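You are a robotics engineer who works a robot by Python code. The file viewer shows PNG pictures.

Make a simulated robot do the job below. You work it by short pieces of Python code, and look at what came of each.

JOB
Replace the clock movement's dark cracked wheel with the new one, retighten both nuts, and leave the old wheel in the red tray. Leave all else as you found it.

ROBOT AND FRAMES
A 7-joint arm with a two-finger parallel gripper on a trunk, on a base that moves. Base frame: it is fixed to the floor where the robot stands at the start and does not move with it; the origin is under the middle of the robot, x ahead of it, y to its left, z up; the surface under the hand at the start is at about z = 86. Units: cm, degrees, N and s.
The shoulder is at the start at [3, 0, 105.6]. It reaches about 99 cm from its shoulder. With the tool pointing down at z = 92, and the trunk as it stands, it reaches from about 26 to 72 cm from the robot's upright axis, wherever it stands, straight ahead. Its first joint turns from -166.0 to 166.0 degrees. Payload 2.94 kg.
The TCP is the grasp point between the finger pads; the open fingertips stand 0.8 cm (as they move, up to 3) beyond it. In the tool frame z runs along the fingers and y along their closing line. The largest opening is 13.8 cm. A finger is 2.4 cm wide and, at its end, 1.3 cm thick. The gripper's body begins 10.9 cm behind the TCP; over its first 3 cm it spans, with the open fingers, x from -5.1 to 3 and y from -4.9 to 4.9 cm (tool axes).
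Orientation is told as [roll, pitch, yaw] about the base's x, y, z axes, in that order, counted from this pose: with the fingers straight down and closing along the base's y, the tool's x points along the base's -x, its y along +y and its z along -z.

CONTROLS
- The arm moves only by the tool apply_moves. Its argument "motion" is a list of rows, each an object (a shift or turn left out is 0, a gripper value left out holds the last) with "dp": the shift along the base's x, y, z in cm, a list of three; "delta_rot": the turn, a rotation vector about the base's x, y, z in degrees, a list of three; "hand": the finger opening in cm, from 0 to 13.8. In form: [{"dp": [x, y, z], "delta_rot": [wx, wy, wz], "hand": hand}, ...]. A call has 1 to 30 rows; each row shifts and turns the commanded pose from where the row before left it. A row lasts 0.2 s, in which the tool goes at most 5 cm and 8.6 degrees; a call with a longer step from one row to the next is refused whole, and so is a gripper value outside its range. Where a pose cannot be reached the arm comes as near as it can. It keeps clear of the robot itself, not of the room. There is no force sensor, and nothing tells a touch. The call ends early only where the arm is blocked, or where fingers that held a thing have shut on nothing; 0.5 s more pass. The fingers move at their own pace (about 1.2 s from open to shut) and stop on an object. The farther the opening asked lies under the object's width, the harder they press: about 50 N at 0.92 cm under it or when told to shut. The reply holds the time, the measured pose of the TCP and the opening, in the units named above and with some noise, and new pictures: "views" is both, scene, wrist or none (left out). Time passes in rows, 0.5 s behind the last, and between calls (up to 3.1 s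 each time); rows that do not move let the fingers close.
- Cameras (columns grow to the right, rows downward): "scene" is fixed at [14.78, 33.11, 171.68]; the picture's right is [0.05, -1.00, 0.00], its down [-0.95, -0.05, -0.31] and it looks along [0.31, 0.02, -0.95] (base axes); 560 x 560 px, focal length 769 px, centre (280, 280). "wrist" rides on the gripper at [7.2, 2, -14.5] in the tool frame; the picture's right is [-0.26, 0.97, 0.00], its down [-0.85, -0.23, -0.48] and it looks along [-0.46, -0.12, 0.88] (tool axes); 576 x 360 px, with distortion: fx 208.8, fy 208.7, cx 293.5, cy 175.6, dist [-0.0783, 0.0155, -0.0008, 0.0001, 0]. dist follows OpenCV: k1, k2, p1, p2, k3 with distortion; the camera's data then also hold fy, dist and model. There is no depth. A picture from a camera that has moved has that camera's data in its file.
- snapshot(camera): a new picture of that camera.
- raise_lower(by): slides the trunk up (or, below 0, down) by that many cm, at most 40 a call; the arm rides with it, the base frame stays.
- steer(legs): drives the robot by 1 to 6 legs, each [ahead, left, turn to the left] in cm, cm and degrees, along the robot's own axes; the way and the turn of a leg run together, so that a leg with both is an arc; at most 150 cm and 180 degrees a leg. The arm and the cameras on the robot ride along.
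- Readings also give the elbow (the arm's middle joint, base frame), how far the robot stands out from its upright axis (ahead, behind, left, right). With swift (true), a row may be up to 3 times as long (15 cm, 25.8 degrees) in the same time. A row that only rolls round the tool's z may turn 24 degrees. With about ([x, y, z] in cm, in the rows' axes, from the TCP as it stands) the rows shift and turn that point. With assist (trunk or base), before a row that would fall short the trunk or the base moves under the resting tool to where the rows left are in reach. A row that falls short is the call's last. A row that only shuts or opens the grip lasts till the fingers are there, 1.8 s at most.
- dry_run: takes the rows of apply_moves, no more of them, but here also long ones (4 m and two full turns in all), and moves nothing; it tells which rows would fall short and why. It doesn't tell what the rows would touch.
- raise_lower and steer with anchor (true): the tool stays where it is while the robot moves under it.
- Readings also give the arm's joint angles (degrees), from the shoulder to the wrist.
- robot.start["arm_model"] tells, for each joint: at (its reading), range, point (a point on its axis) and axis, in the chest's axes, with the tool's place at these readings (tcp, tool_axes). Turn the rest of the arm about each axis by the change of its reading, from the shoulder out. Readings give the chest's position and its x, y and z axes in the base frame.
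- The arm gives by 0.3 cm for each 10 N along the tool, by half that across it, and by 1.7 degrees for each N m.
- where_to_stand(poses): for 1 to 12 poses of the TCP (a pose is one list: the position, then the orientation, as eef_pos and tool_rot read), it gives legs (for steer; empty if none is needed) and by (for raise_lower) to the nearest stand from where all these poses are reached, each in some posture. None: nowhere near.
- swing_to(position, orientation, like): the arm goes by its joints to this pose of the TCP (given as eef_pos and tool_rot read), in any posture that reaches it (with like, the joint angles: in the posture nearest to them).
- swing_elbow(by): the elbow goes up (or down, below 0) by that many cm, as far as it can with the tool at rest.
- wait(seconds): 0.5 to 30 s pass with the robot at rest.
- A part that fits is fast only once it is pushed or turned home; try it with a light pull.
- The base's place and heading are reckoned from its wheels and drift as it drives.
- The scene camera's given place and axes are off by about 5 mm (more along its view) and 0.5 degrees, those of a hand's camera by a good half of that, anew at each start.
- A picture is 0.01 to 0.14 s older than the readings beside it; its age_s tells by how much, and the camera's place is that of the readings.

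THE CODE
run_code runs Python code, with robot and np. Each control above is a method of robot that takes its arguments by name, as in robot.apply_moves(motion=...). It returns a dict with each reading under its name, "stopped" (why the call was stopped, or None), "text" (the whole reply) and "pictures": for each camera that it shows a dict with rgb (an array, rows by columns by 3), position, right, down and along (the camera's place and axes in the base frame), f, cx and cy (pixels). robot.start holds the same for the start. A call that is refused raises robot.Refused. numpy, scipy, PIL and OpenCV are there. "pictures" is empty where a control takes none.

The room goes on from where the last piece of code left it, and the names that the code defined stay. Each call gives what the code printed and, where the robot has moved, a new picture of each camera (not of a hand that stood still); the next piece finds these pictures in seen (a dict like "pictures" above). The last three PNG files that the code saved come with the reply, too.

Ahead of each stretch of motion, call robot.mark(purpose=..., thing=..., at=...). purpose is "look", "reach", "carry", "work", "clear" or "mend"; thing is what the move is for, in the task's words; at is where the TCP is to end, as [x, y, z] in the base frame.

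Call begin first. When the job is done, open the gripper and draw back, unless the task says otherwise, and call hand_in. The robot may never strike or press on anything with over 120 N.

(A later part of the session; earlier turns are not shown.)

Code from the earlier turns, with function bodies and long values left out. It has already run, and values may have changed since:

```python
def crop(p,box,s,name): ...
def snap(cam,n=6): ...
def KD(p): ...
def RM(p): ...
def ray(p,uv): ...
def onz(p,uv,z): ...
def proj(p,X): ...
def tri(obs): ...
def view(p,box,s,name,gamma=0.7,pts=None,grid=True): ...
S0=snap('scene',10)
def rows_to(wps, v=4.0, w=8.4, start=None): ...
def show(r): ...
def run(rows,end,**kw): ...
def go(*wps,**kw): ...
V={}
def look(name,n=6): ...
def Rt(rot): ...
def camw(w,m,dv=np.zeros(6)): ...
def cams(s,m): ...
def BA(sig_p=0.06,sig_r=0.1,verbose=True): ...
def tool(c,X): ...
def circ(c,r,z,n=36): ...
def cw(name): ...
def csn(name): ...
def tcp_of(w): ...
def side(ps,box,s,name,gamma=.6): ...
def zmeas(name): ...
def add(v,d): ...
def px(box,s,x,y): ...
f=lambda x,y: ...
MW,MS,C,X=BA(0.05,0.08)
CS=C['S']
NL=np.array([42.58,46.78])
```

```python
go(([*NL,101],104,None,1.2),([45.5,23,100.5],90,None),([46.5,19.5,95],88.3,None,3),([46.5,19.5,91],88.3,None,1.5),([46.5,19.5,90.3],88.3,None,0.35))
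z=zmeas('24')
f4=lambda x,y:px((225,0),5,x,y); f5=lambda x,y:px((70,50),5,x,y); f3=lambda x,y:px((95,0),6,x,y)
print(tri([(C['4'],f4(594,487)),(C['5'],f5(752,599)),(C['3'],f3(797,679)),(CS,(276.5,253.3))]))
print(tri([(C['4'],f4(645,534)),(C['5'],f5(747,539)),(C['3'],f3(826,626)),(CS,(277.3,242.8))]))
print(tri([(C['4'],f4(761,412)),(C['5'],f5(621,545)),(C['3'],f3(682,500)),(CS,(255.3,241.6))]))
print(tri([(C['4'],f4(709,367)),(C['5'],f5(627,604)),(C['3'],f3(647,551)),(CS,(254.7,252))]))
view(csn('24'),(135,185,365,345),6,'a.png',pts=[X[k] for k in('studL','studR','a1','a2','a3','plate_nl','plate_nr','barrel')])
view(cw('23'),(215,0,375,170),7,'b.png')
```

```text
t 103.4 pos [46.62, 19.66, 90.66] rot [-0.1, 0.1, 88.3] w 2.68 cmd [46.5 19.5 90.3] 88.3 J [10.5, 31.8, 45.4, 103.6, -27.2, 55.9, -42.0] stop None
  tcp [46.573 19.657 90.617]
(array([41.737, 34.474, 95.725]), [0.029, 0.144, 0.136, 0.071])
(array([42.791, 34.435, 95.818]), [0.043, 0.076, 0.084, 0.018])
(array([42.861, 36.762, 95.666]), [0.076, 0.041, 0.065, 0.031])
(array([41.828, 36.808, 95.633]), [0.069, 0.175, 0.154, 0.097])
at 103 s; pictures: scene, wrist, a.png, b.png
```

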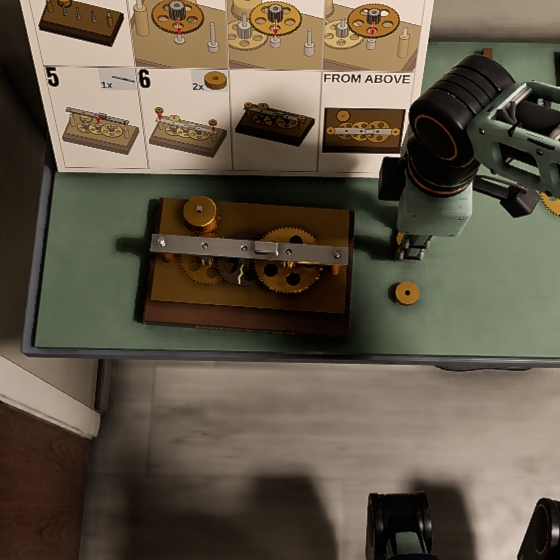

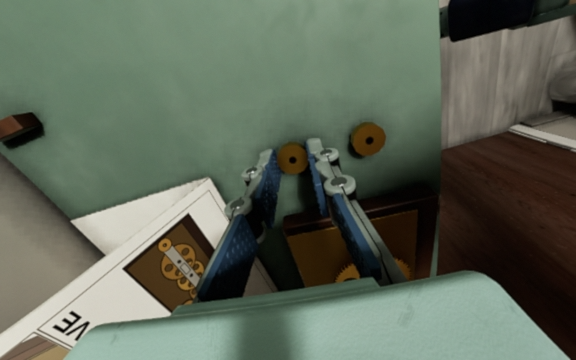

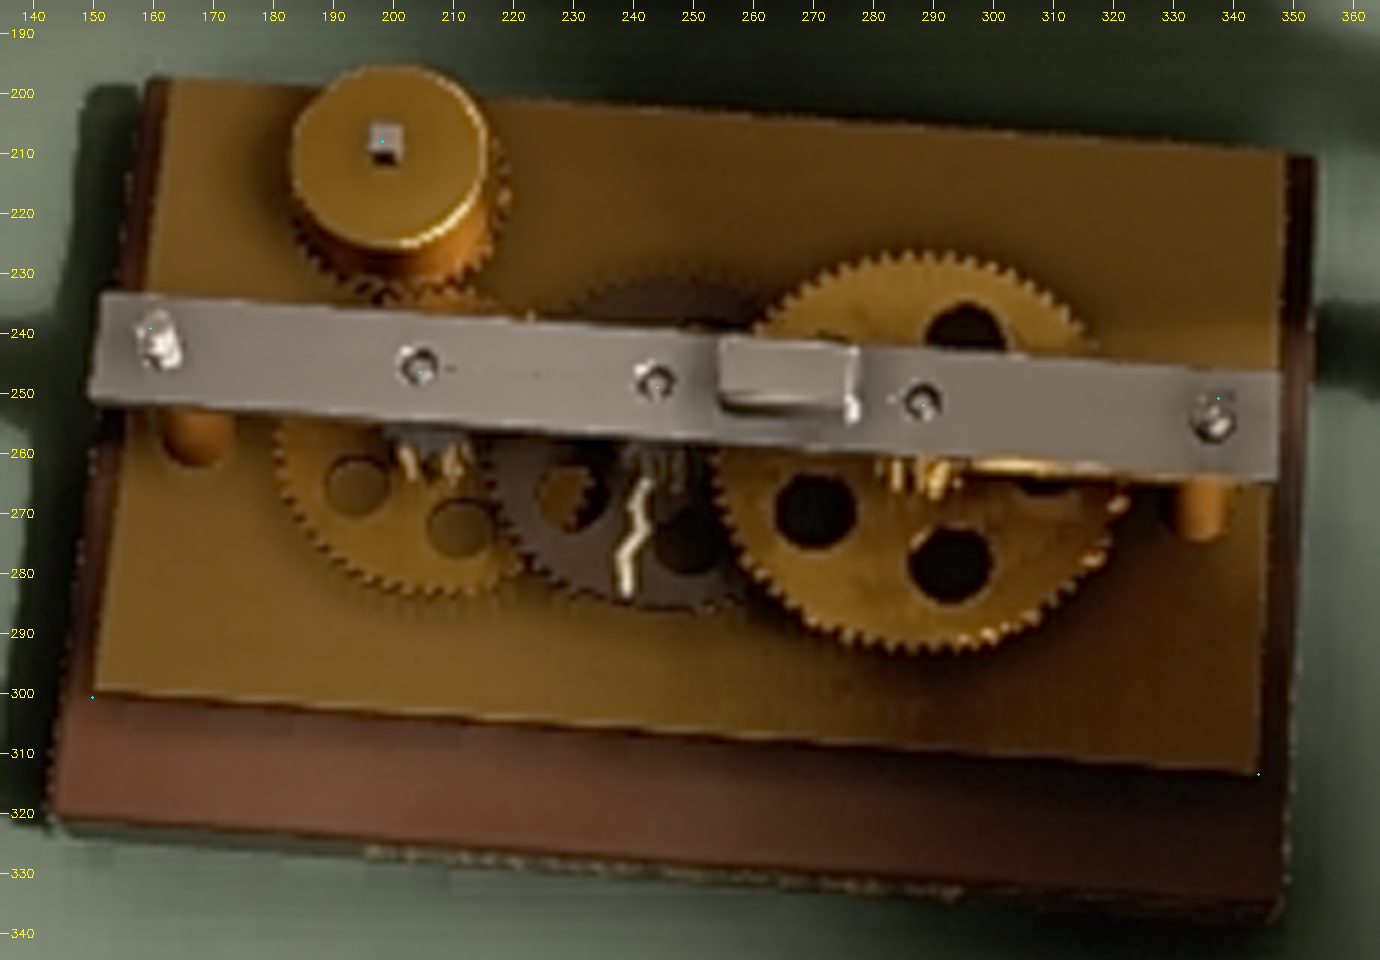

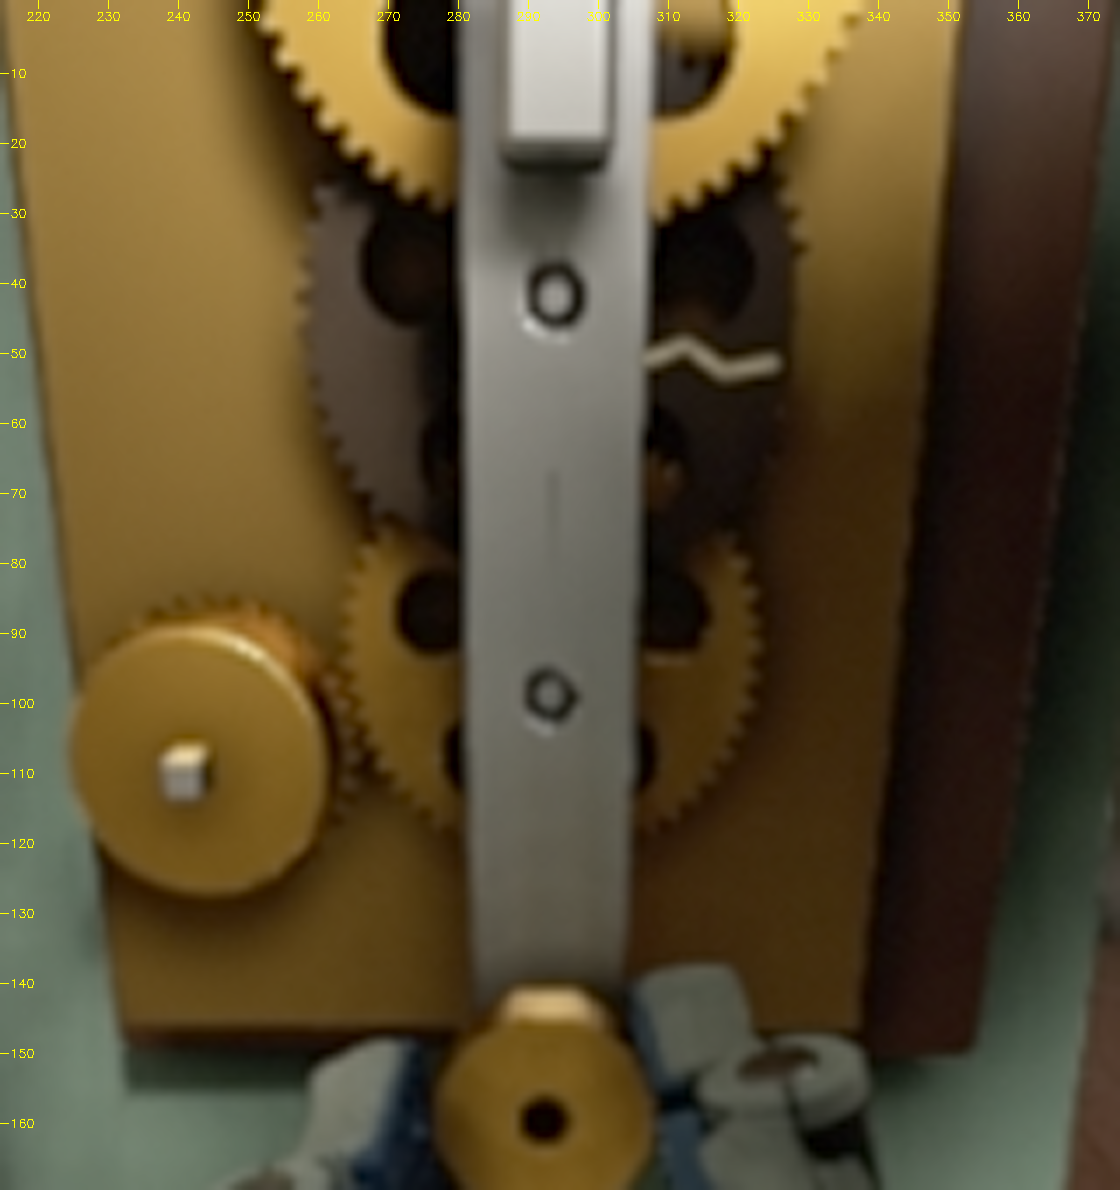

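```python
robot.mark(purpose='clear',thing='left nut',at=[46.5,19.5,93.5])
go(([46.52,19.55,90.55],None,None),(None,None,4.0),([46.5,19.6,93.5],None,None,2))
TB=np.array([42.37,35.58])
robot.mark(purpose='reach',thing='bridge',at=[*TB,97.9])
go(([46,22,100.5],88.4,None),([42.6,34,101],88.4,2.8),([*TB,99.6],88.4,2.8,1.5),([*TB,97.9],88.4,2.8,0.8))
z=zmeas('25');c=cw('25')
SH=lambda P:np.array(P)+[0.04+0.06*(P[1]-28)/19,0,0]
view(c,(215,20,375,220),6,'a.png',pts=[SH(X[k]) for k in('studL','studR','a1','a2','a3','plate_fr','plate_nr','barrel')]+[[42.37+a*.55+b*.028*1.18,35.6+b*1.18,95.72] for a in(-1,1) for b in(-1,1)])
```

```text
t 104.9 pos [46.42, 19.79, 93.47] rot [-0.1, 0.1, 88.3] w 4.01 cmd [46.5 19.6 93.5] 88.3 J [11.5, 29.3, 46.9, 102.2, -24.8, 59.2, -43.7] stop None
t 107.5 pos [42.46, 35.61, 97.92] rot [0.2, 0.1, 88.3] w 2.81 cmd [42.37 35.58 97.9 ] 88.4 J [-10.2, 35.0, 47.5, 85.9, -26.4, 71.0, -27.0] stop None
  tcp [42.391 35.623 97.846]
at 108 s; pictures: scene, wrist, a.png
```

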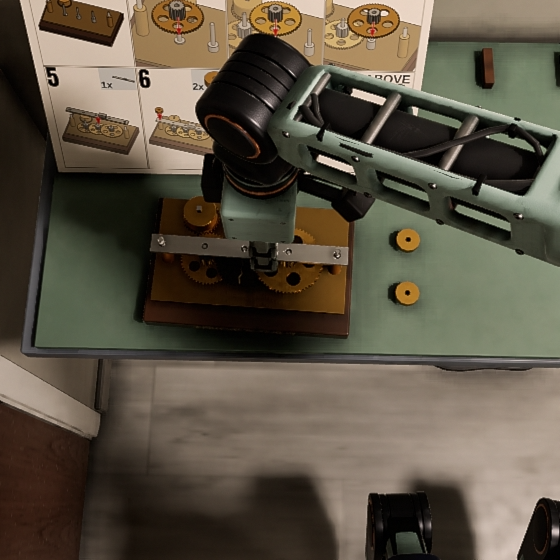

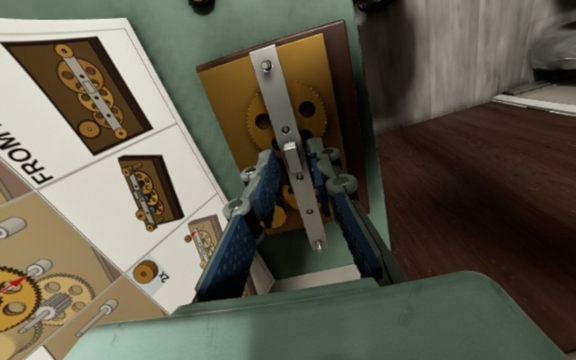

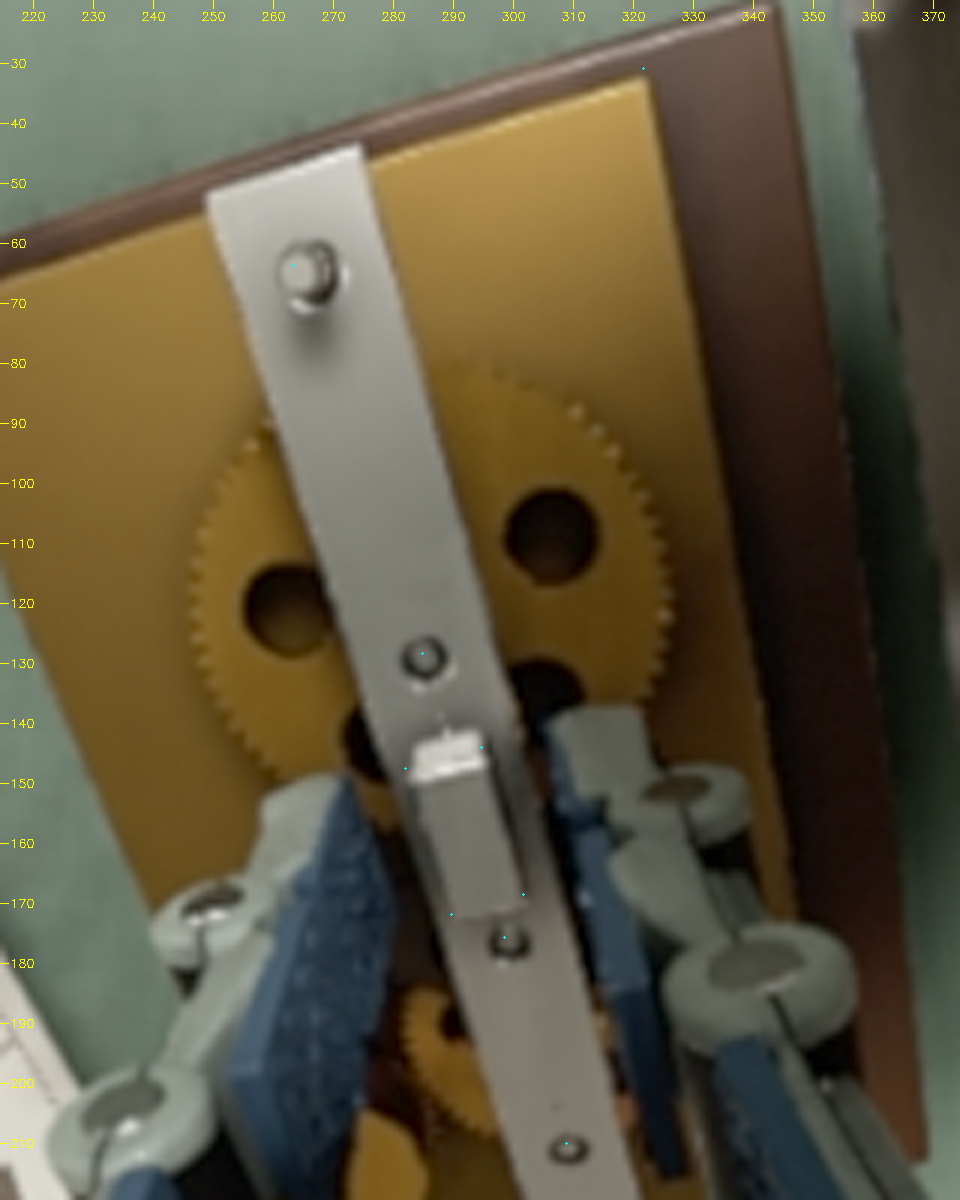

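```python
robot.mark(purpose='carry',thing='bridge',at=[69.6,2.7,92.6])
go((None,None,0.2))
z=zmeas('26'); look('26',8)
go(([*TB,98.7],None,None,0.3),([*TB,100.3],None,None,0.55))
z=zmeas('27'); look('27',8)
side([V[k][0] for k in ('26','27')],(235,35,345,145),7,'a.png')
side([V[k][0] for k in ('26','27')],(255,140,355,260),7,'b.png')
side([V[k][1] for k in ('26','27')],(140,215,360,285),3,'c.png')
print(robot.dry_run(motion=rows_to([([45,22,101.5],89,None),([50,5,100],90,None),([69.6,2.7,96],90,None),([69.6,2.7,92.4],90,None)])[0])['text'])
for uv in [(482.5,47.8),(491.3,47.8),(493.8,82.6),(484.8,82.6)]: print(onz(CS,uv,88.9))
f=lambda x,y:px((10,60),6,x,y)
for uv in [f(139,770),f(191,783),f(202,922),f(155,905),f(552,932),f(595,946),f(584,1068),f(543,1052)]: print(onz(C['7'],uv,88.9))
```

```text
t 108.5 pos [42.44, 35.62, 97.92] rot [0.2, 0.1, 88.4] w 1.2 cmd [42.37 35.58 97.9 ] 88.4 J [-10.2, 35.0, 47.5, 85.9, -26.4, 71.0, -27.1] stop None
  tcp [42.373 35.631 97.847]
t 110.2 pos [42.42, 35.79, 100.3] rot [0.2, 0.1, 88.4] w 1.2 cmd [ 42.37  35.58 100.3 ] 88.4 J [-10.5, 34.0, 47.9, 83.1, -25.4, 74.4, -27.8] stop None
  tcp [ 42.394  35.752 100.281]
every row is in reach
[72.583 10.055 88.9  ]
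[72.633  8.952 88.9  ]
[67.646  8.835 88.9  ]
[67.595  9.945 88.9  ]
[67.926 -1.15  88.9  ]
[67.652  0.038 88.9  ]
[72.665  0.088 88.9  ]
[72.704 -1.052 88.9  ]
[67.608  8.852 88.9  ]
[67.46   9.946 88.9  ]
[72.437 10.078 88.9  ]
[72.454  8.957 88.9  ]
at 110 s; pictures: scene, wrist, a.png, b.png, c.png
```

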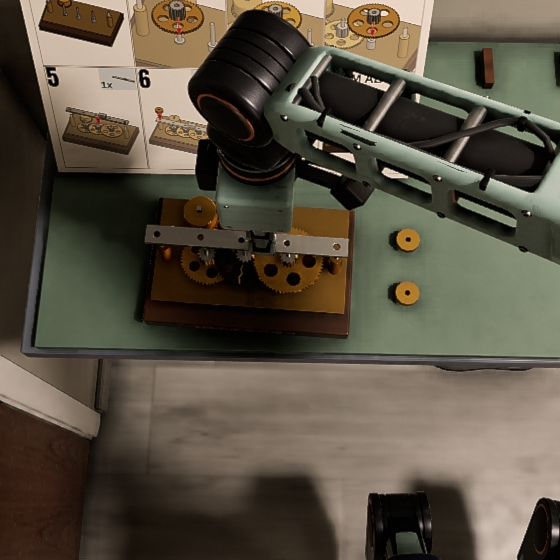

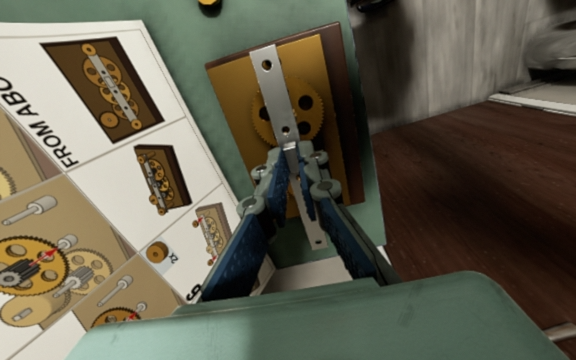

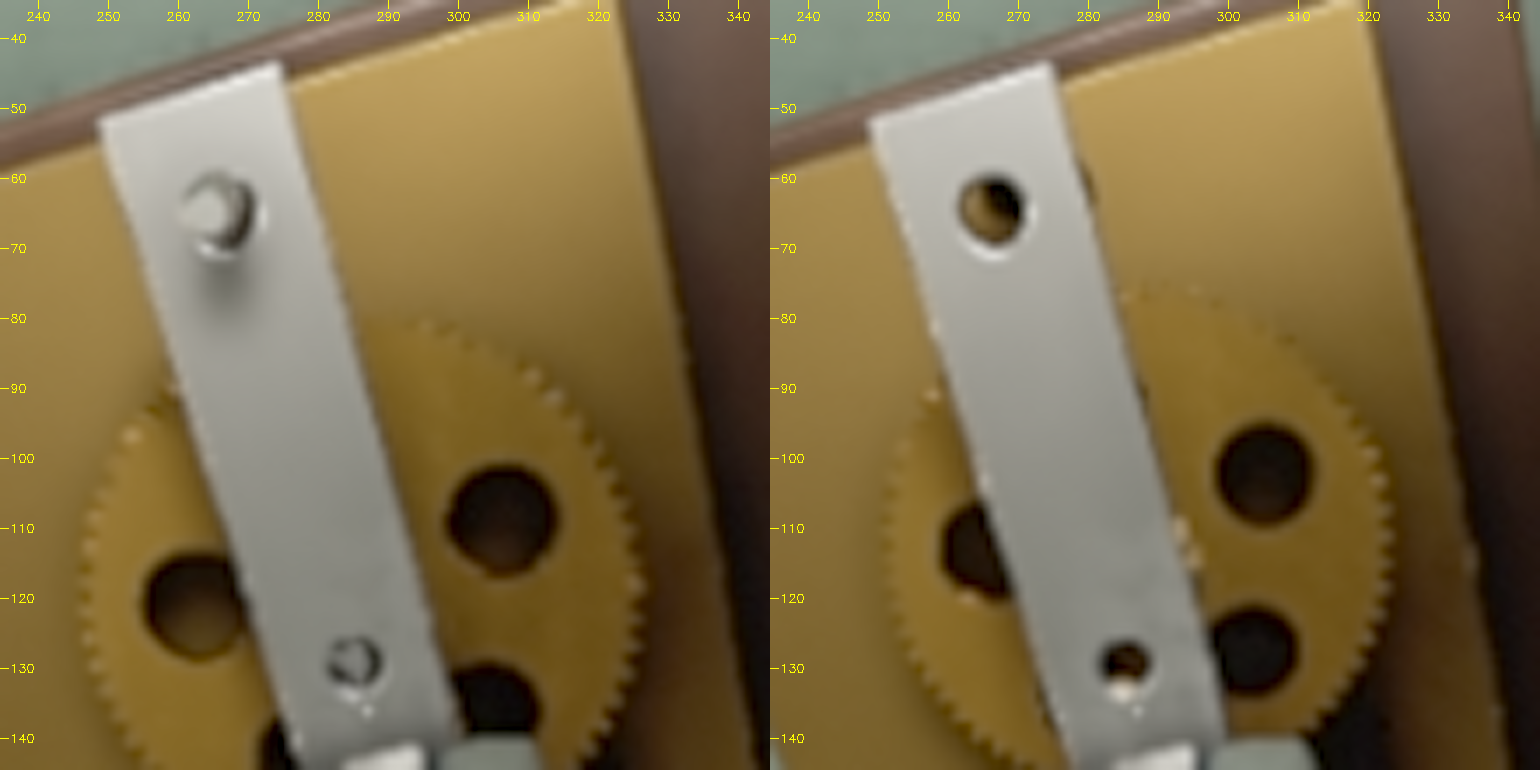

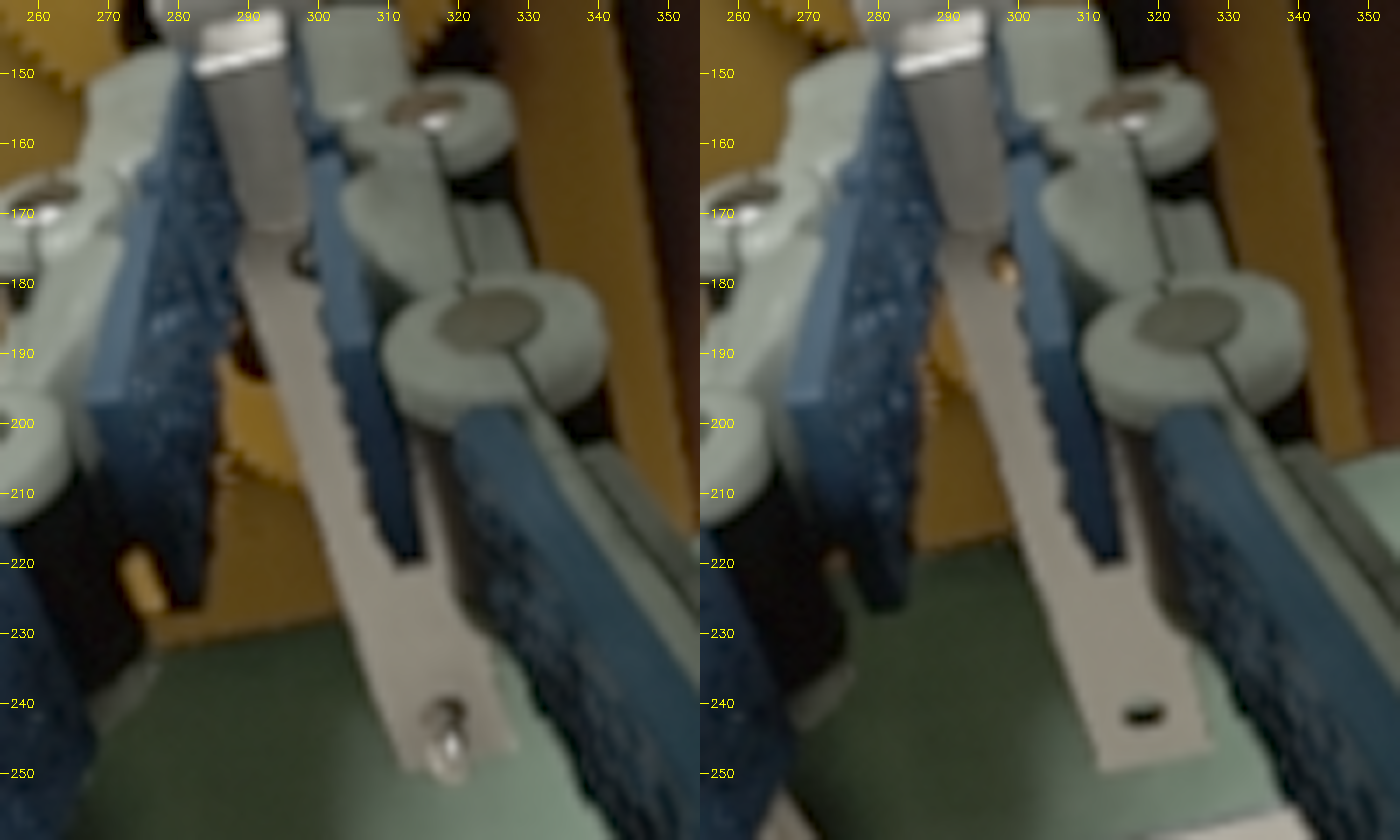

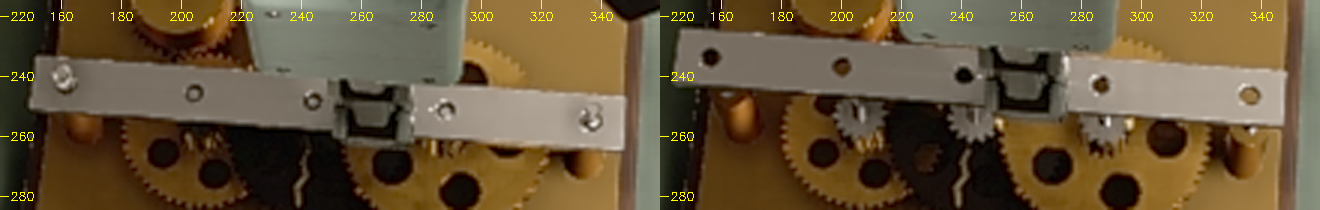

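```python
BP=np.array([60.5,3.5])
robot.mark(purpose='carry',thing='bridge',at=[*BP,90.95])
go(([42.6,33.5,101.3],88.4,None,2.5),([47,8,101],88.4,None),([52,4,99],88.4,None),([59.8,3.5,95],88.4,None),([*BP,91.6],88.4,None,1.5),([*BP,90.8],88.4,None,0.3))
z=zmeas('28')
side([V[k][0] for k in ('27','28')],(235,35,345,260),4,'b.png')
look('28',10)
view(csn('28'),(135,185,365,345),6,'a.png',pts=[SH(X[k]) for k in('studL','studR','a1','a2','a3','plate_nl','plate_nr','barrel')])
```

```text
t 114.1 pos [60.55, 3.61, 91.07] rot [0.1, 0.1, 88.4] w 1.2 cmd [60.5  3.5 90.8] 88.4 J [20.9, 44.8, 40.2, 78.9, -29.7, 67.1, -65.7] stop None
  tcp [60.622  3.544 91.105]
at 114 s; pictures: scene, wrist, b.png, a.png
```

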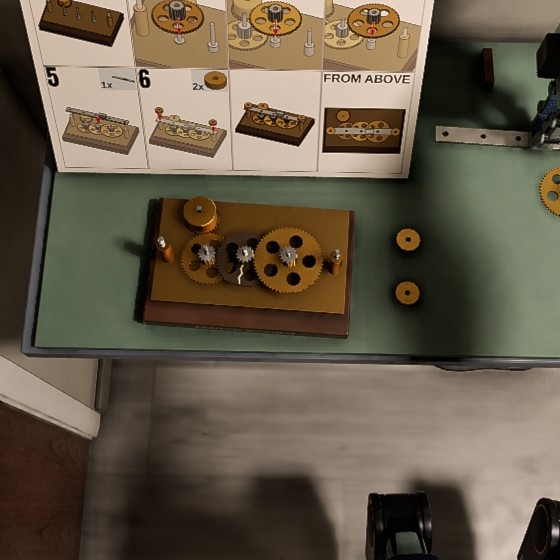

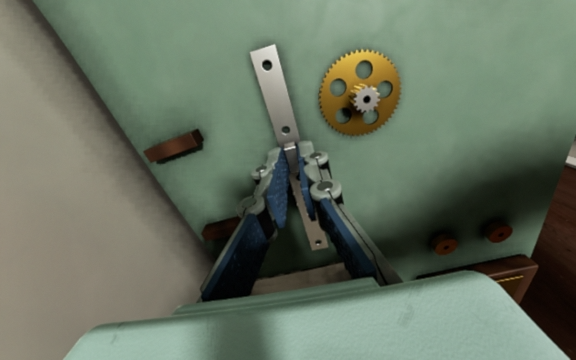

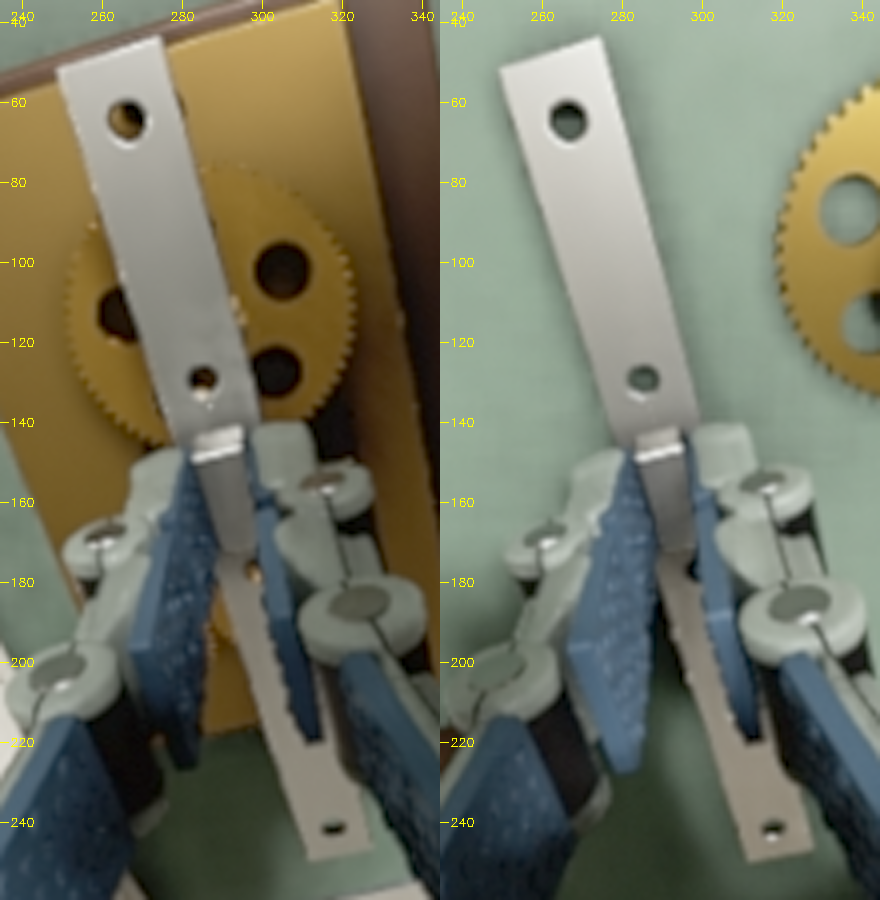

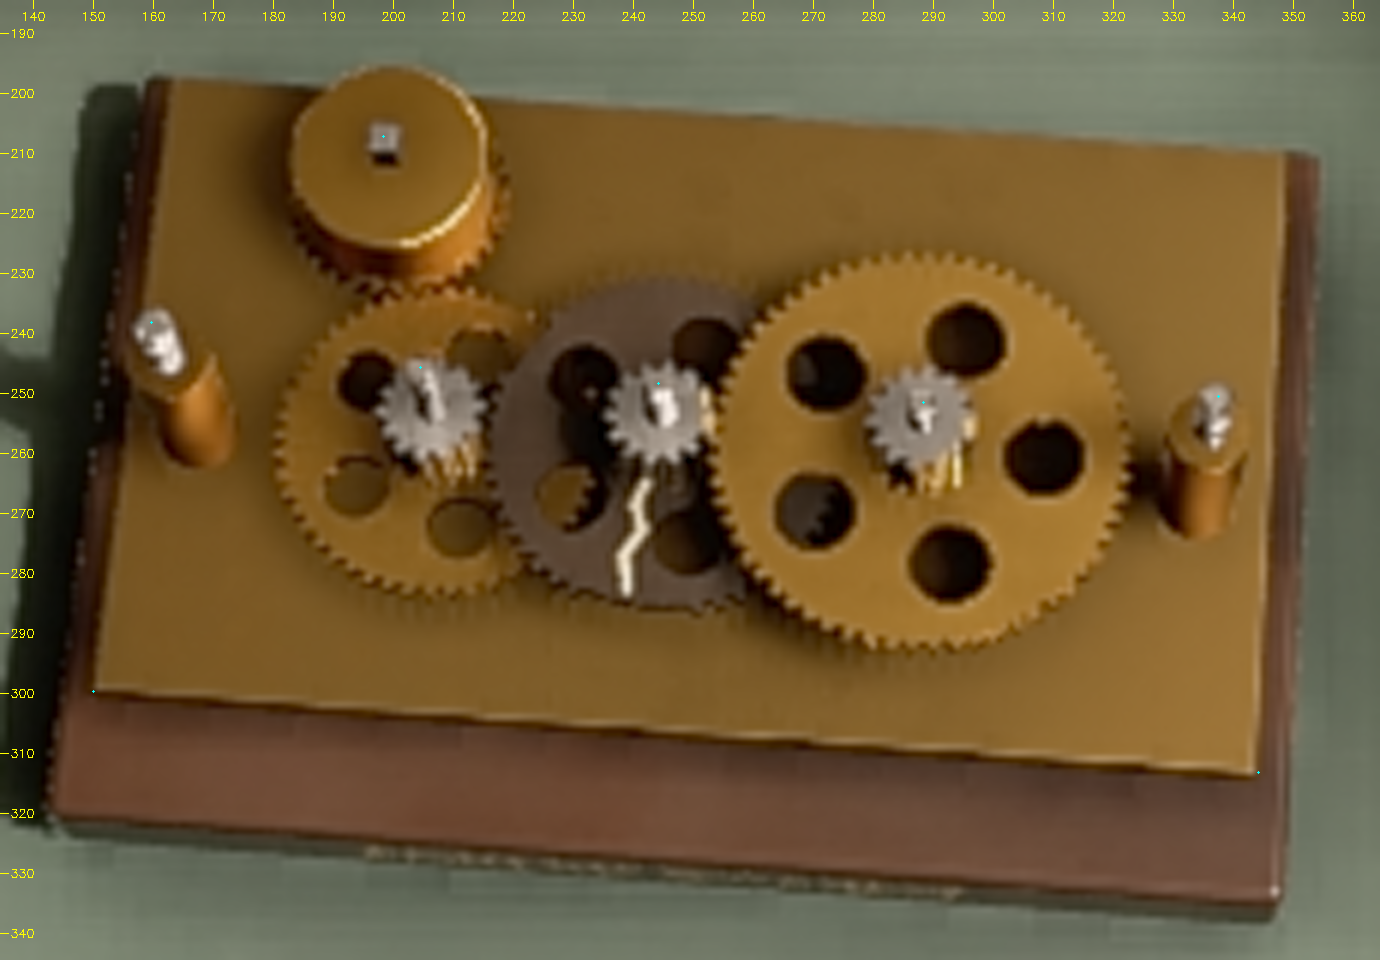

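```python
A1,A2,A3=[SH(X[k]) for k in('a1','a2','a3')]
def zof(c,uv,xy):
    o,d=ray(c,uv); t=np.dot(np.array(xy[:2])-o[:2],d[:2])/np.dot(d[:2],d[:2]); return o+d*t
print(zof(CS,(288.1,254.3),A3),zof(CS,(287.8,260),A3),zof(CS,(244.5,253.2),A2),zof(CS,(244.8,258.7),A2),zof(CS,(206.3,252.8),A1))
robot.mark(purpose='clear',thing='bridge',at=[*BP,94])
go(([60.53,3.5,91.05],None,None),(None,None,3.3),([*BP,94],None,None,2))
robot.mark(purpose='reach',thing='large wheel above the cracked wheel',at=[*A3[:2],95.55])
go(([55,9,99],None,None),([43.2,30.5,101],None,None),([A3[0],A3[1]-.08,99],None,None,2),([A3[0],A3[1]-.08,95.6],None,None,1.0))
z=zmeas('29');c=cw('29')
view(c,(215,40,375,220),6,'a.png',pts=np.r_[[SH(X[k]) for k in('studL','studR','a1','a2','a3','plate_fr','plate_nr','barrel')],circ(A3,.95,93.75),circ(A3,3.8,92.15,90)])
view(cw('28'),(310,40,410,145),10,'b.png',pts=np.r_[circ(X['new'],.95,89.35),circ(X['new'],3.25,87.75,90)])
```

```text
[42.298 33.242 93.783] [42.297 33.255 91.908] [42.44  37.987 93.135] [42.432 38.031 91.338] [42.544 42.223 92.437]
t 115.8 pos [60.44, 3.62, 94.19] rot [0.2, 0.1, 88.4] w 3.32 cmd [60.5  3.5 94. ] 88.4 J [21.1, 42.7, 41.0, 77.2, -28.2, 70.5, -66.6] stop None
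t 119.4 pos [42.39, 33.31, 95.79] rot [0.3, 0.1, 88.4] w 3.32 cmd [42.298 33.135 95.6  ] 88.4 J [-7.2, 33.9, 46.9, 91.4, -26.2, 66.6, -28.3] stop None
  tcp [42.379 33.296 95.767]
at 119 s; pictures: scene, wrist, a.png, b.png
```

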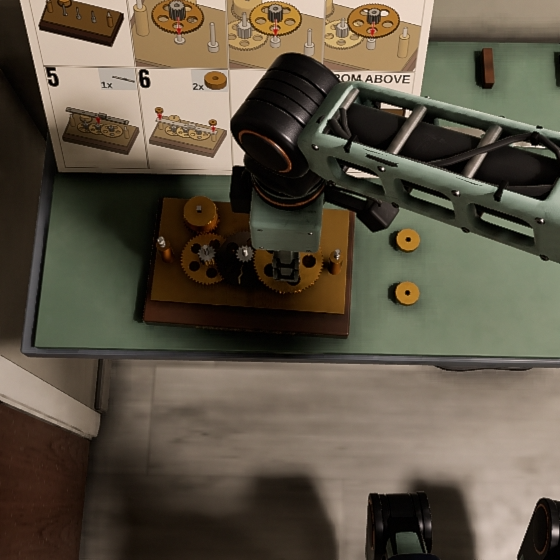

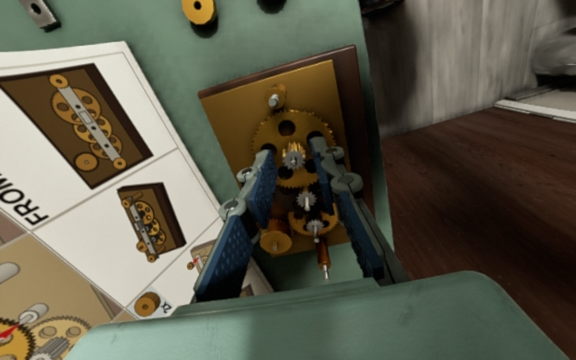

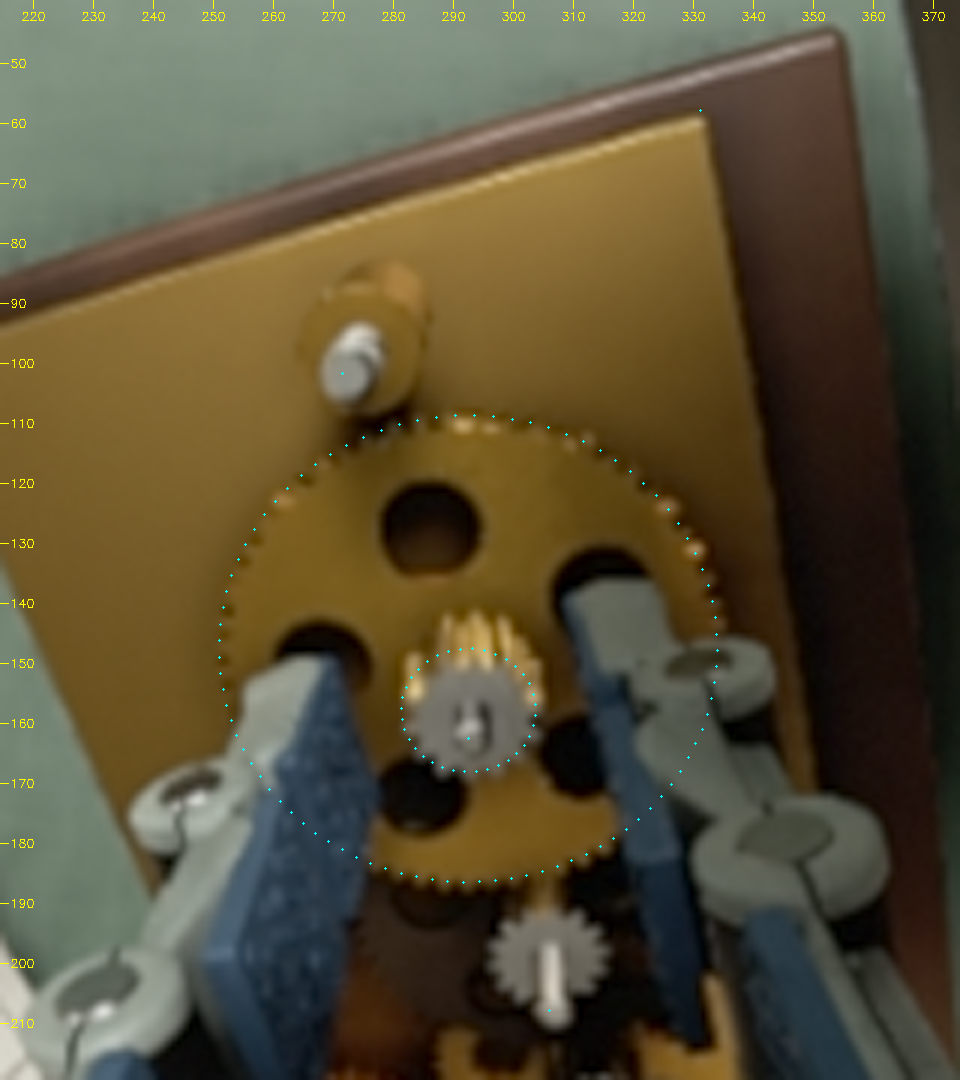

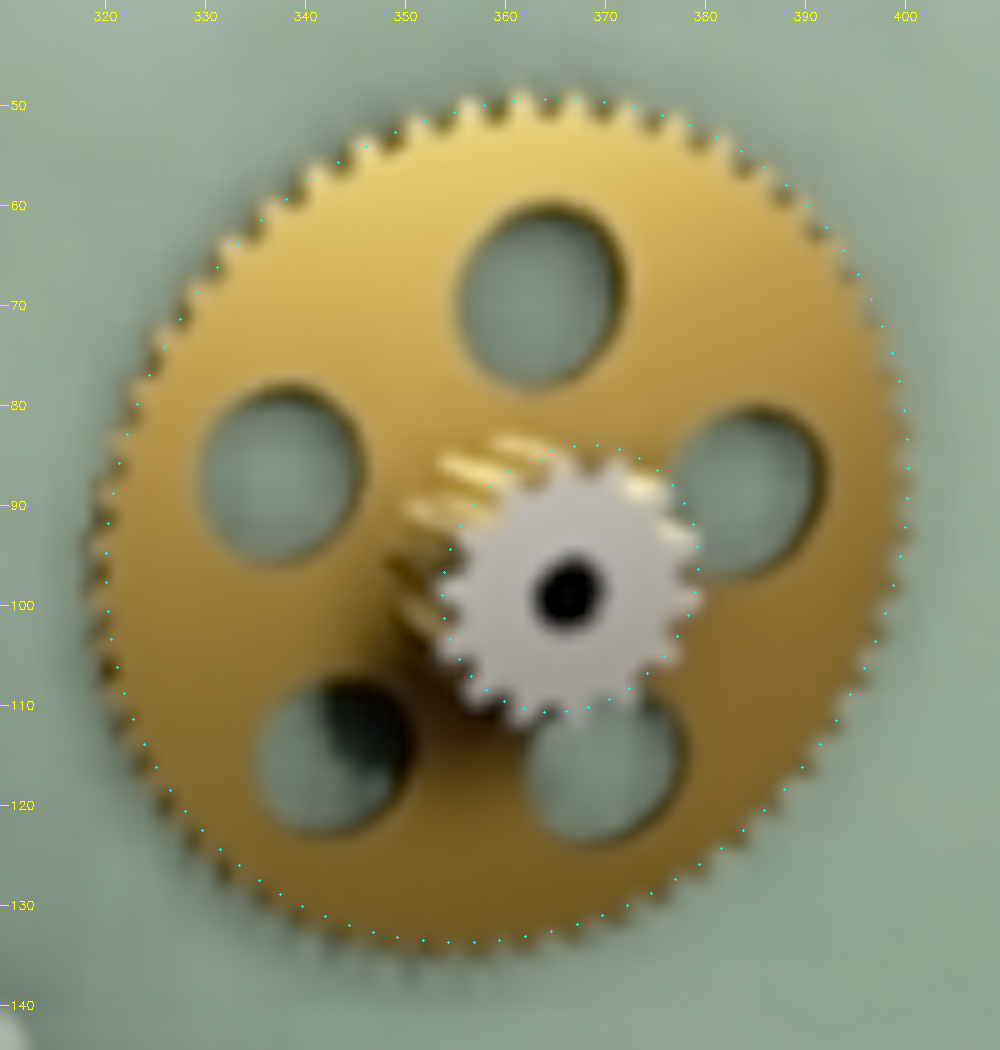

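```python
P3=np.array([42.25,33.1])
go(([*P3,95.4],None,None),(None,None,1.0))
z=zmeas('30'); look('30',8)
robot.mark(purpose='carry',thing='large wheel',at=[43,10,91.0])
go(([*P3,96.2],None,None,0.3),([*P3,98.6],None,None,0.6))
z=zmeas('31'); look('31',8)
side([V[k][0] for k in ('30','31')],(240,75,350,215),7,'a.png')
side([V[k][1] for k in ('30','31')],(180,215,360,305),4,'c.png')
```

```text
t 120.6 pos [42.25, 33.28, 95.48] rot [-0.2, 0.1, 88.3] w 1.77 cmd [42.25 33.1  95.4 ] 88.4 J [-7.3, 33.7, 46.8, 92.1, -26.5, 65.8, -27.9] stop None
  tcp [42.288 33.279 95.466]
t 122.4 pos [42.37, 33.33, 98.76] rot [-0.3, 0.1, 88.3] w 1.77 cmd [42.25 33.1  98.6 ] 88.4 J [-6.8, 31.7, 47.7, 89.5, -24.7, 69.7, -29.3] stop None
  tcp [42.391 33.213 98.715]
at 122 s; pictures: scene, wrist, a.png, c.png
```

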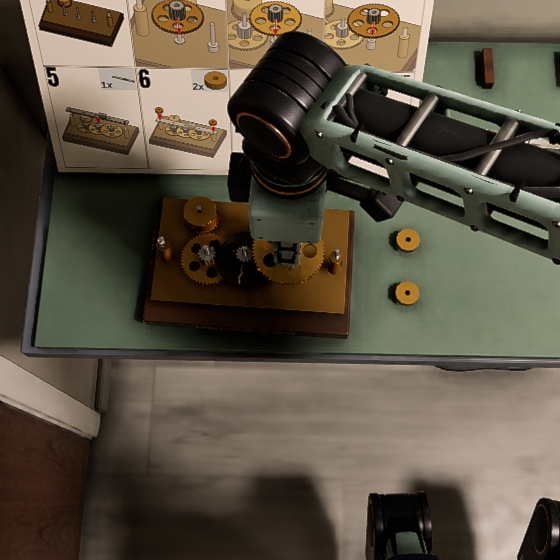

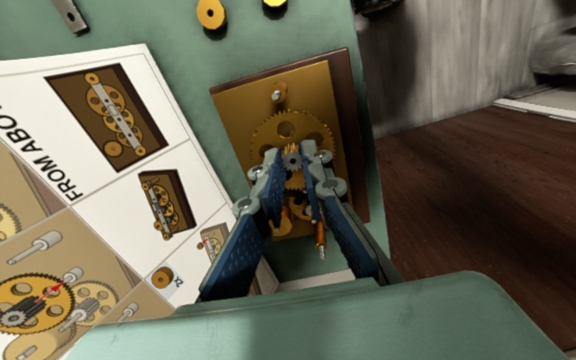

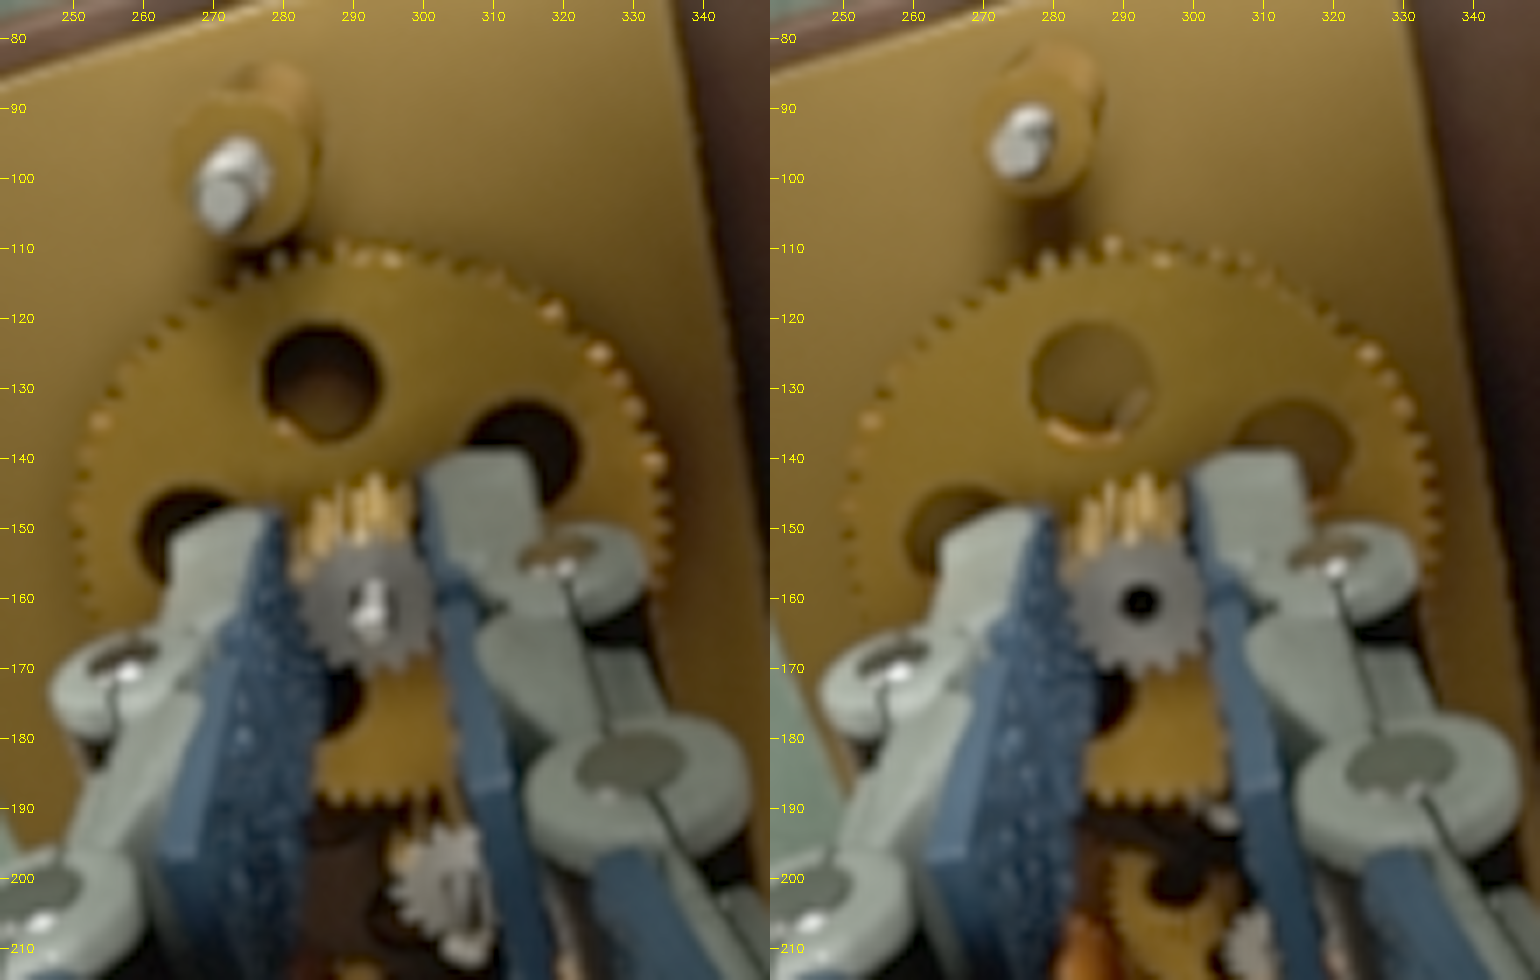

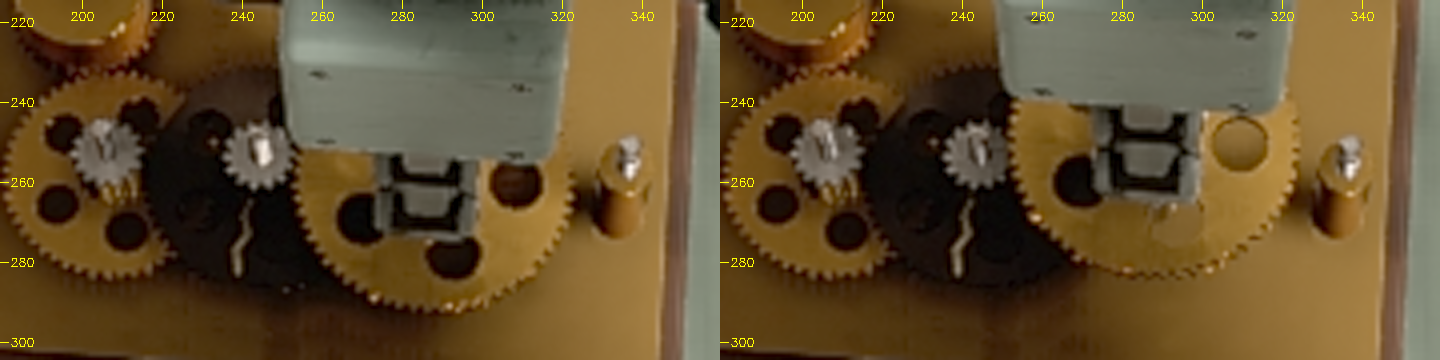

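```python
WP=np.array([43,10.])
go(([*P3,101.2],None,None,1.5),([42.9,13,100.5],None,None),([*WP,96],None,None,3),([*WP,91.7],None,None,1.6),([*WP,90.8],None,None,0.3))
z=zmeas('32'); look('32',8)
assert z>90.93
robot.mark(purpose='clear',thing='large wheel',at=[*WP,94])
go(([*WP,z-.08],None,None),(None,None,3.3),([*WP,94.5],None,None,2))
P2=np.array([42.385,37.84])
robot.mark(purpose='reach',thing='dark cracked wheel',at=[*P2,94.8])
go(([42.9,17,101],None,None),([42.45,35.5,101],None,None),([*P2,99],None,None,2),([*P2,94.75],None,None,1.0))
z=zmeas('33');c=cw('33')
view(c,(225,40,365,240),5,'a.png',pts=np.r_[[SH(X[k]) for k in('studL','studR','a1','a2','a3','plate_fr','plate_nr','barrel')],circ(A2,1,93.13),circ(A2,3.35,91.5,90)])
view(csn('32'),(135,185,365,345),6,'b.png',pts=[SH(X[k]) for k in('studL','studR','a1','a2','a3','plate_nl','plate_nr','barrel')])
```

```text
t 125.8 pos [42.96, 9.91, 91.01] rot [0.1, 0.2, 88.4] w 1.77 cmd [43.  10.  90.8] 88.4 J [24.2, 21.1, 45.0, 116.4, -19.6, 50.2, -56.7] stop None
  tcp [43.021  9.967 91.011]
t 127.2 pos [42.93, 9.9, 94.78] rot [0.0, 0.2, 88.4] w 3.25 cmd [43.  10.  94.5] 88.4 J [26.6, 17.1, 46.9, 114.2, -15.4, 55.0, -60.3] stop None
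t 130.5 pos [42.41, 37.66, 94.73] rot [0.2, 0.2, 88.4] w 3.25 cmd [42.385 37.84  94.75 ] 88.4 J [-13.9, 39.3, 46.1, 84.7, -29.3, 68.8, -24.1] stop None
  tcp [42.426 37.701 94.711]
at 130 s; pictures: scene, wrist, a.png, b.png
```

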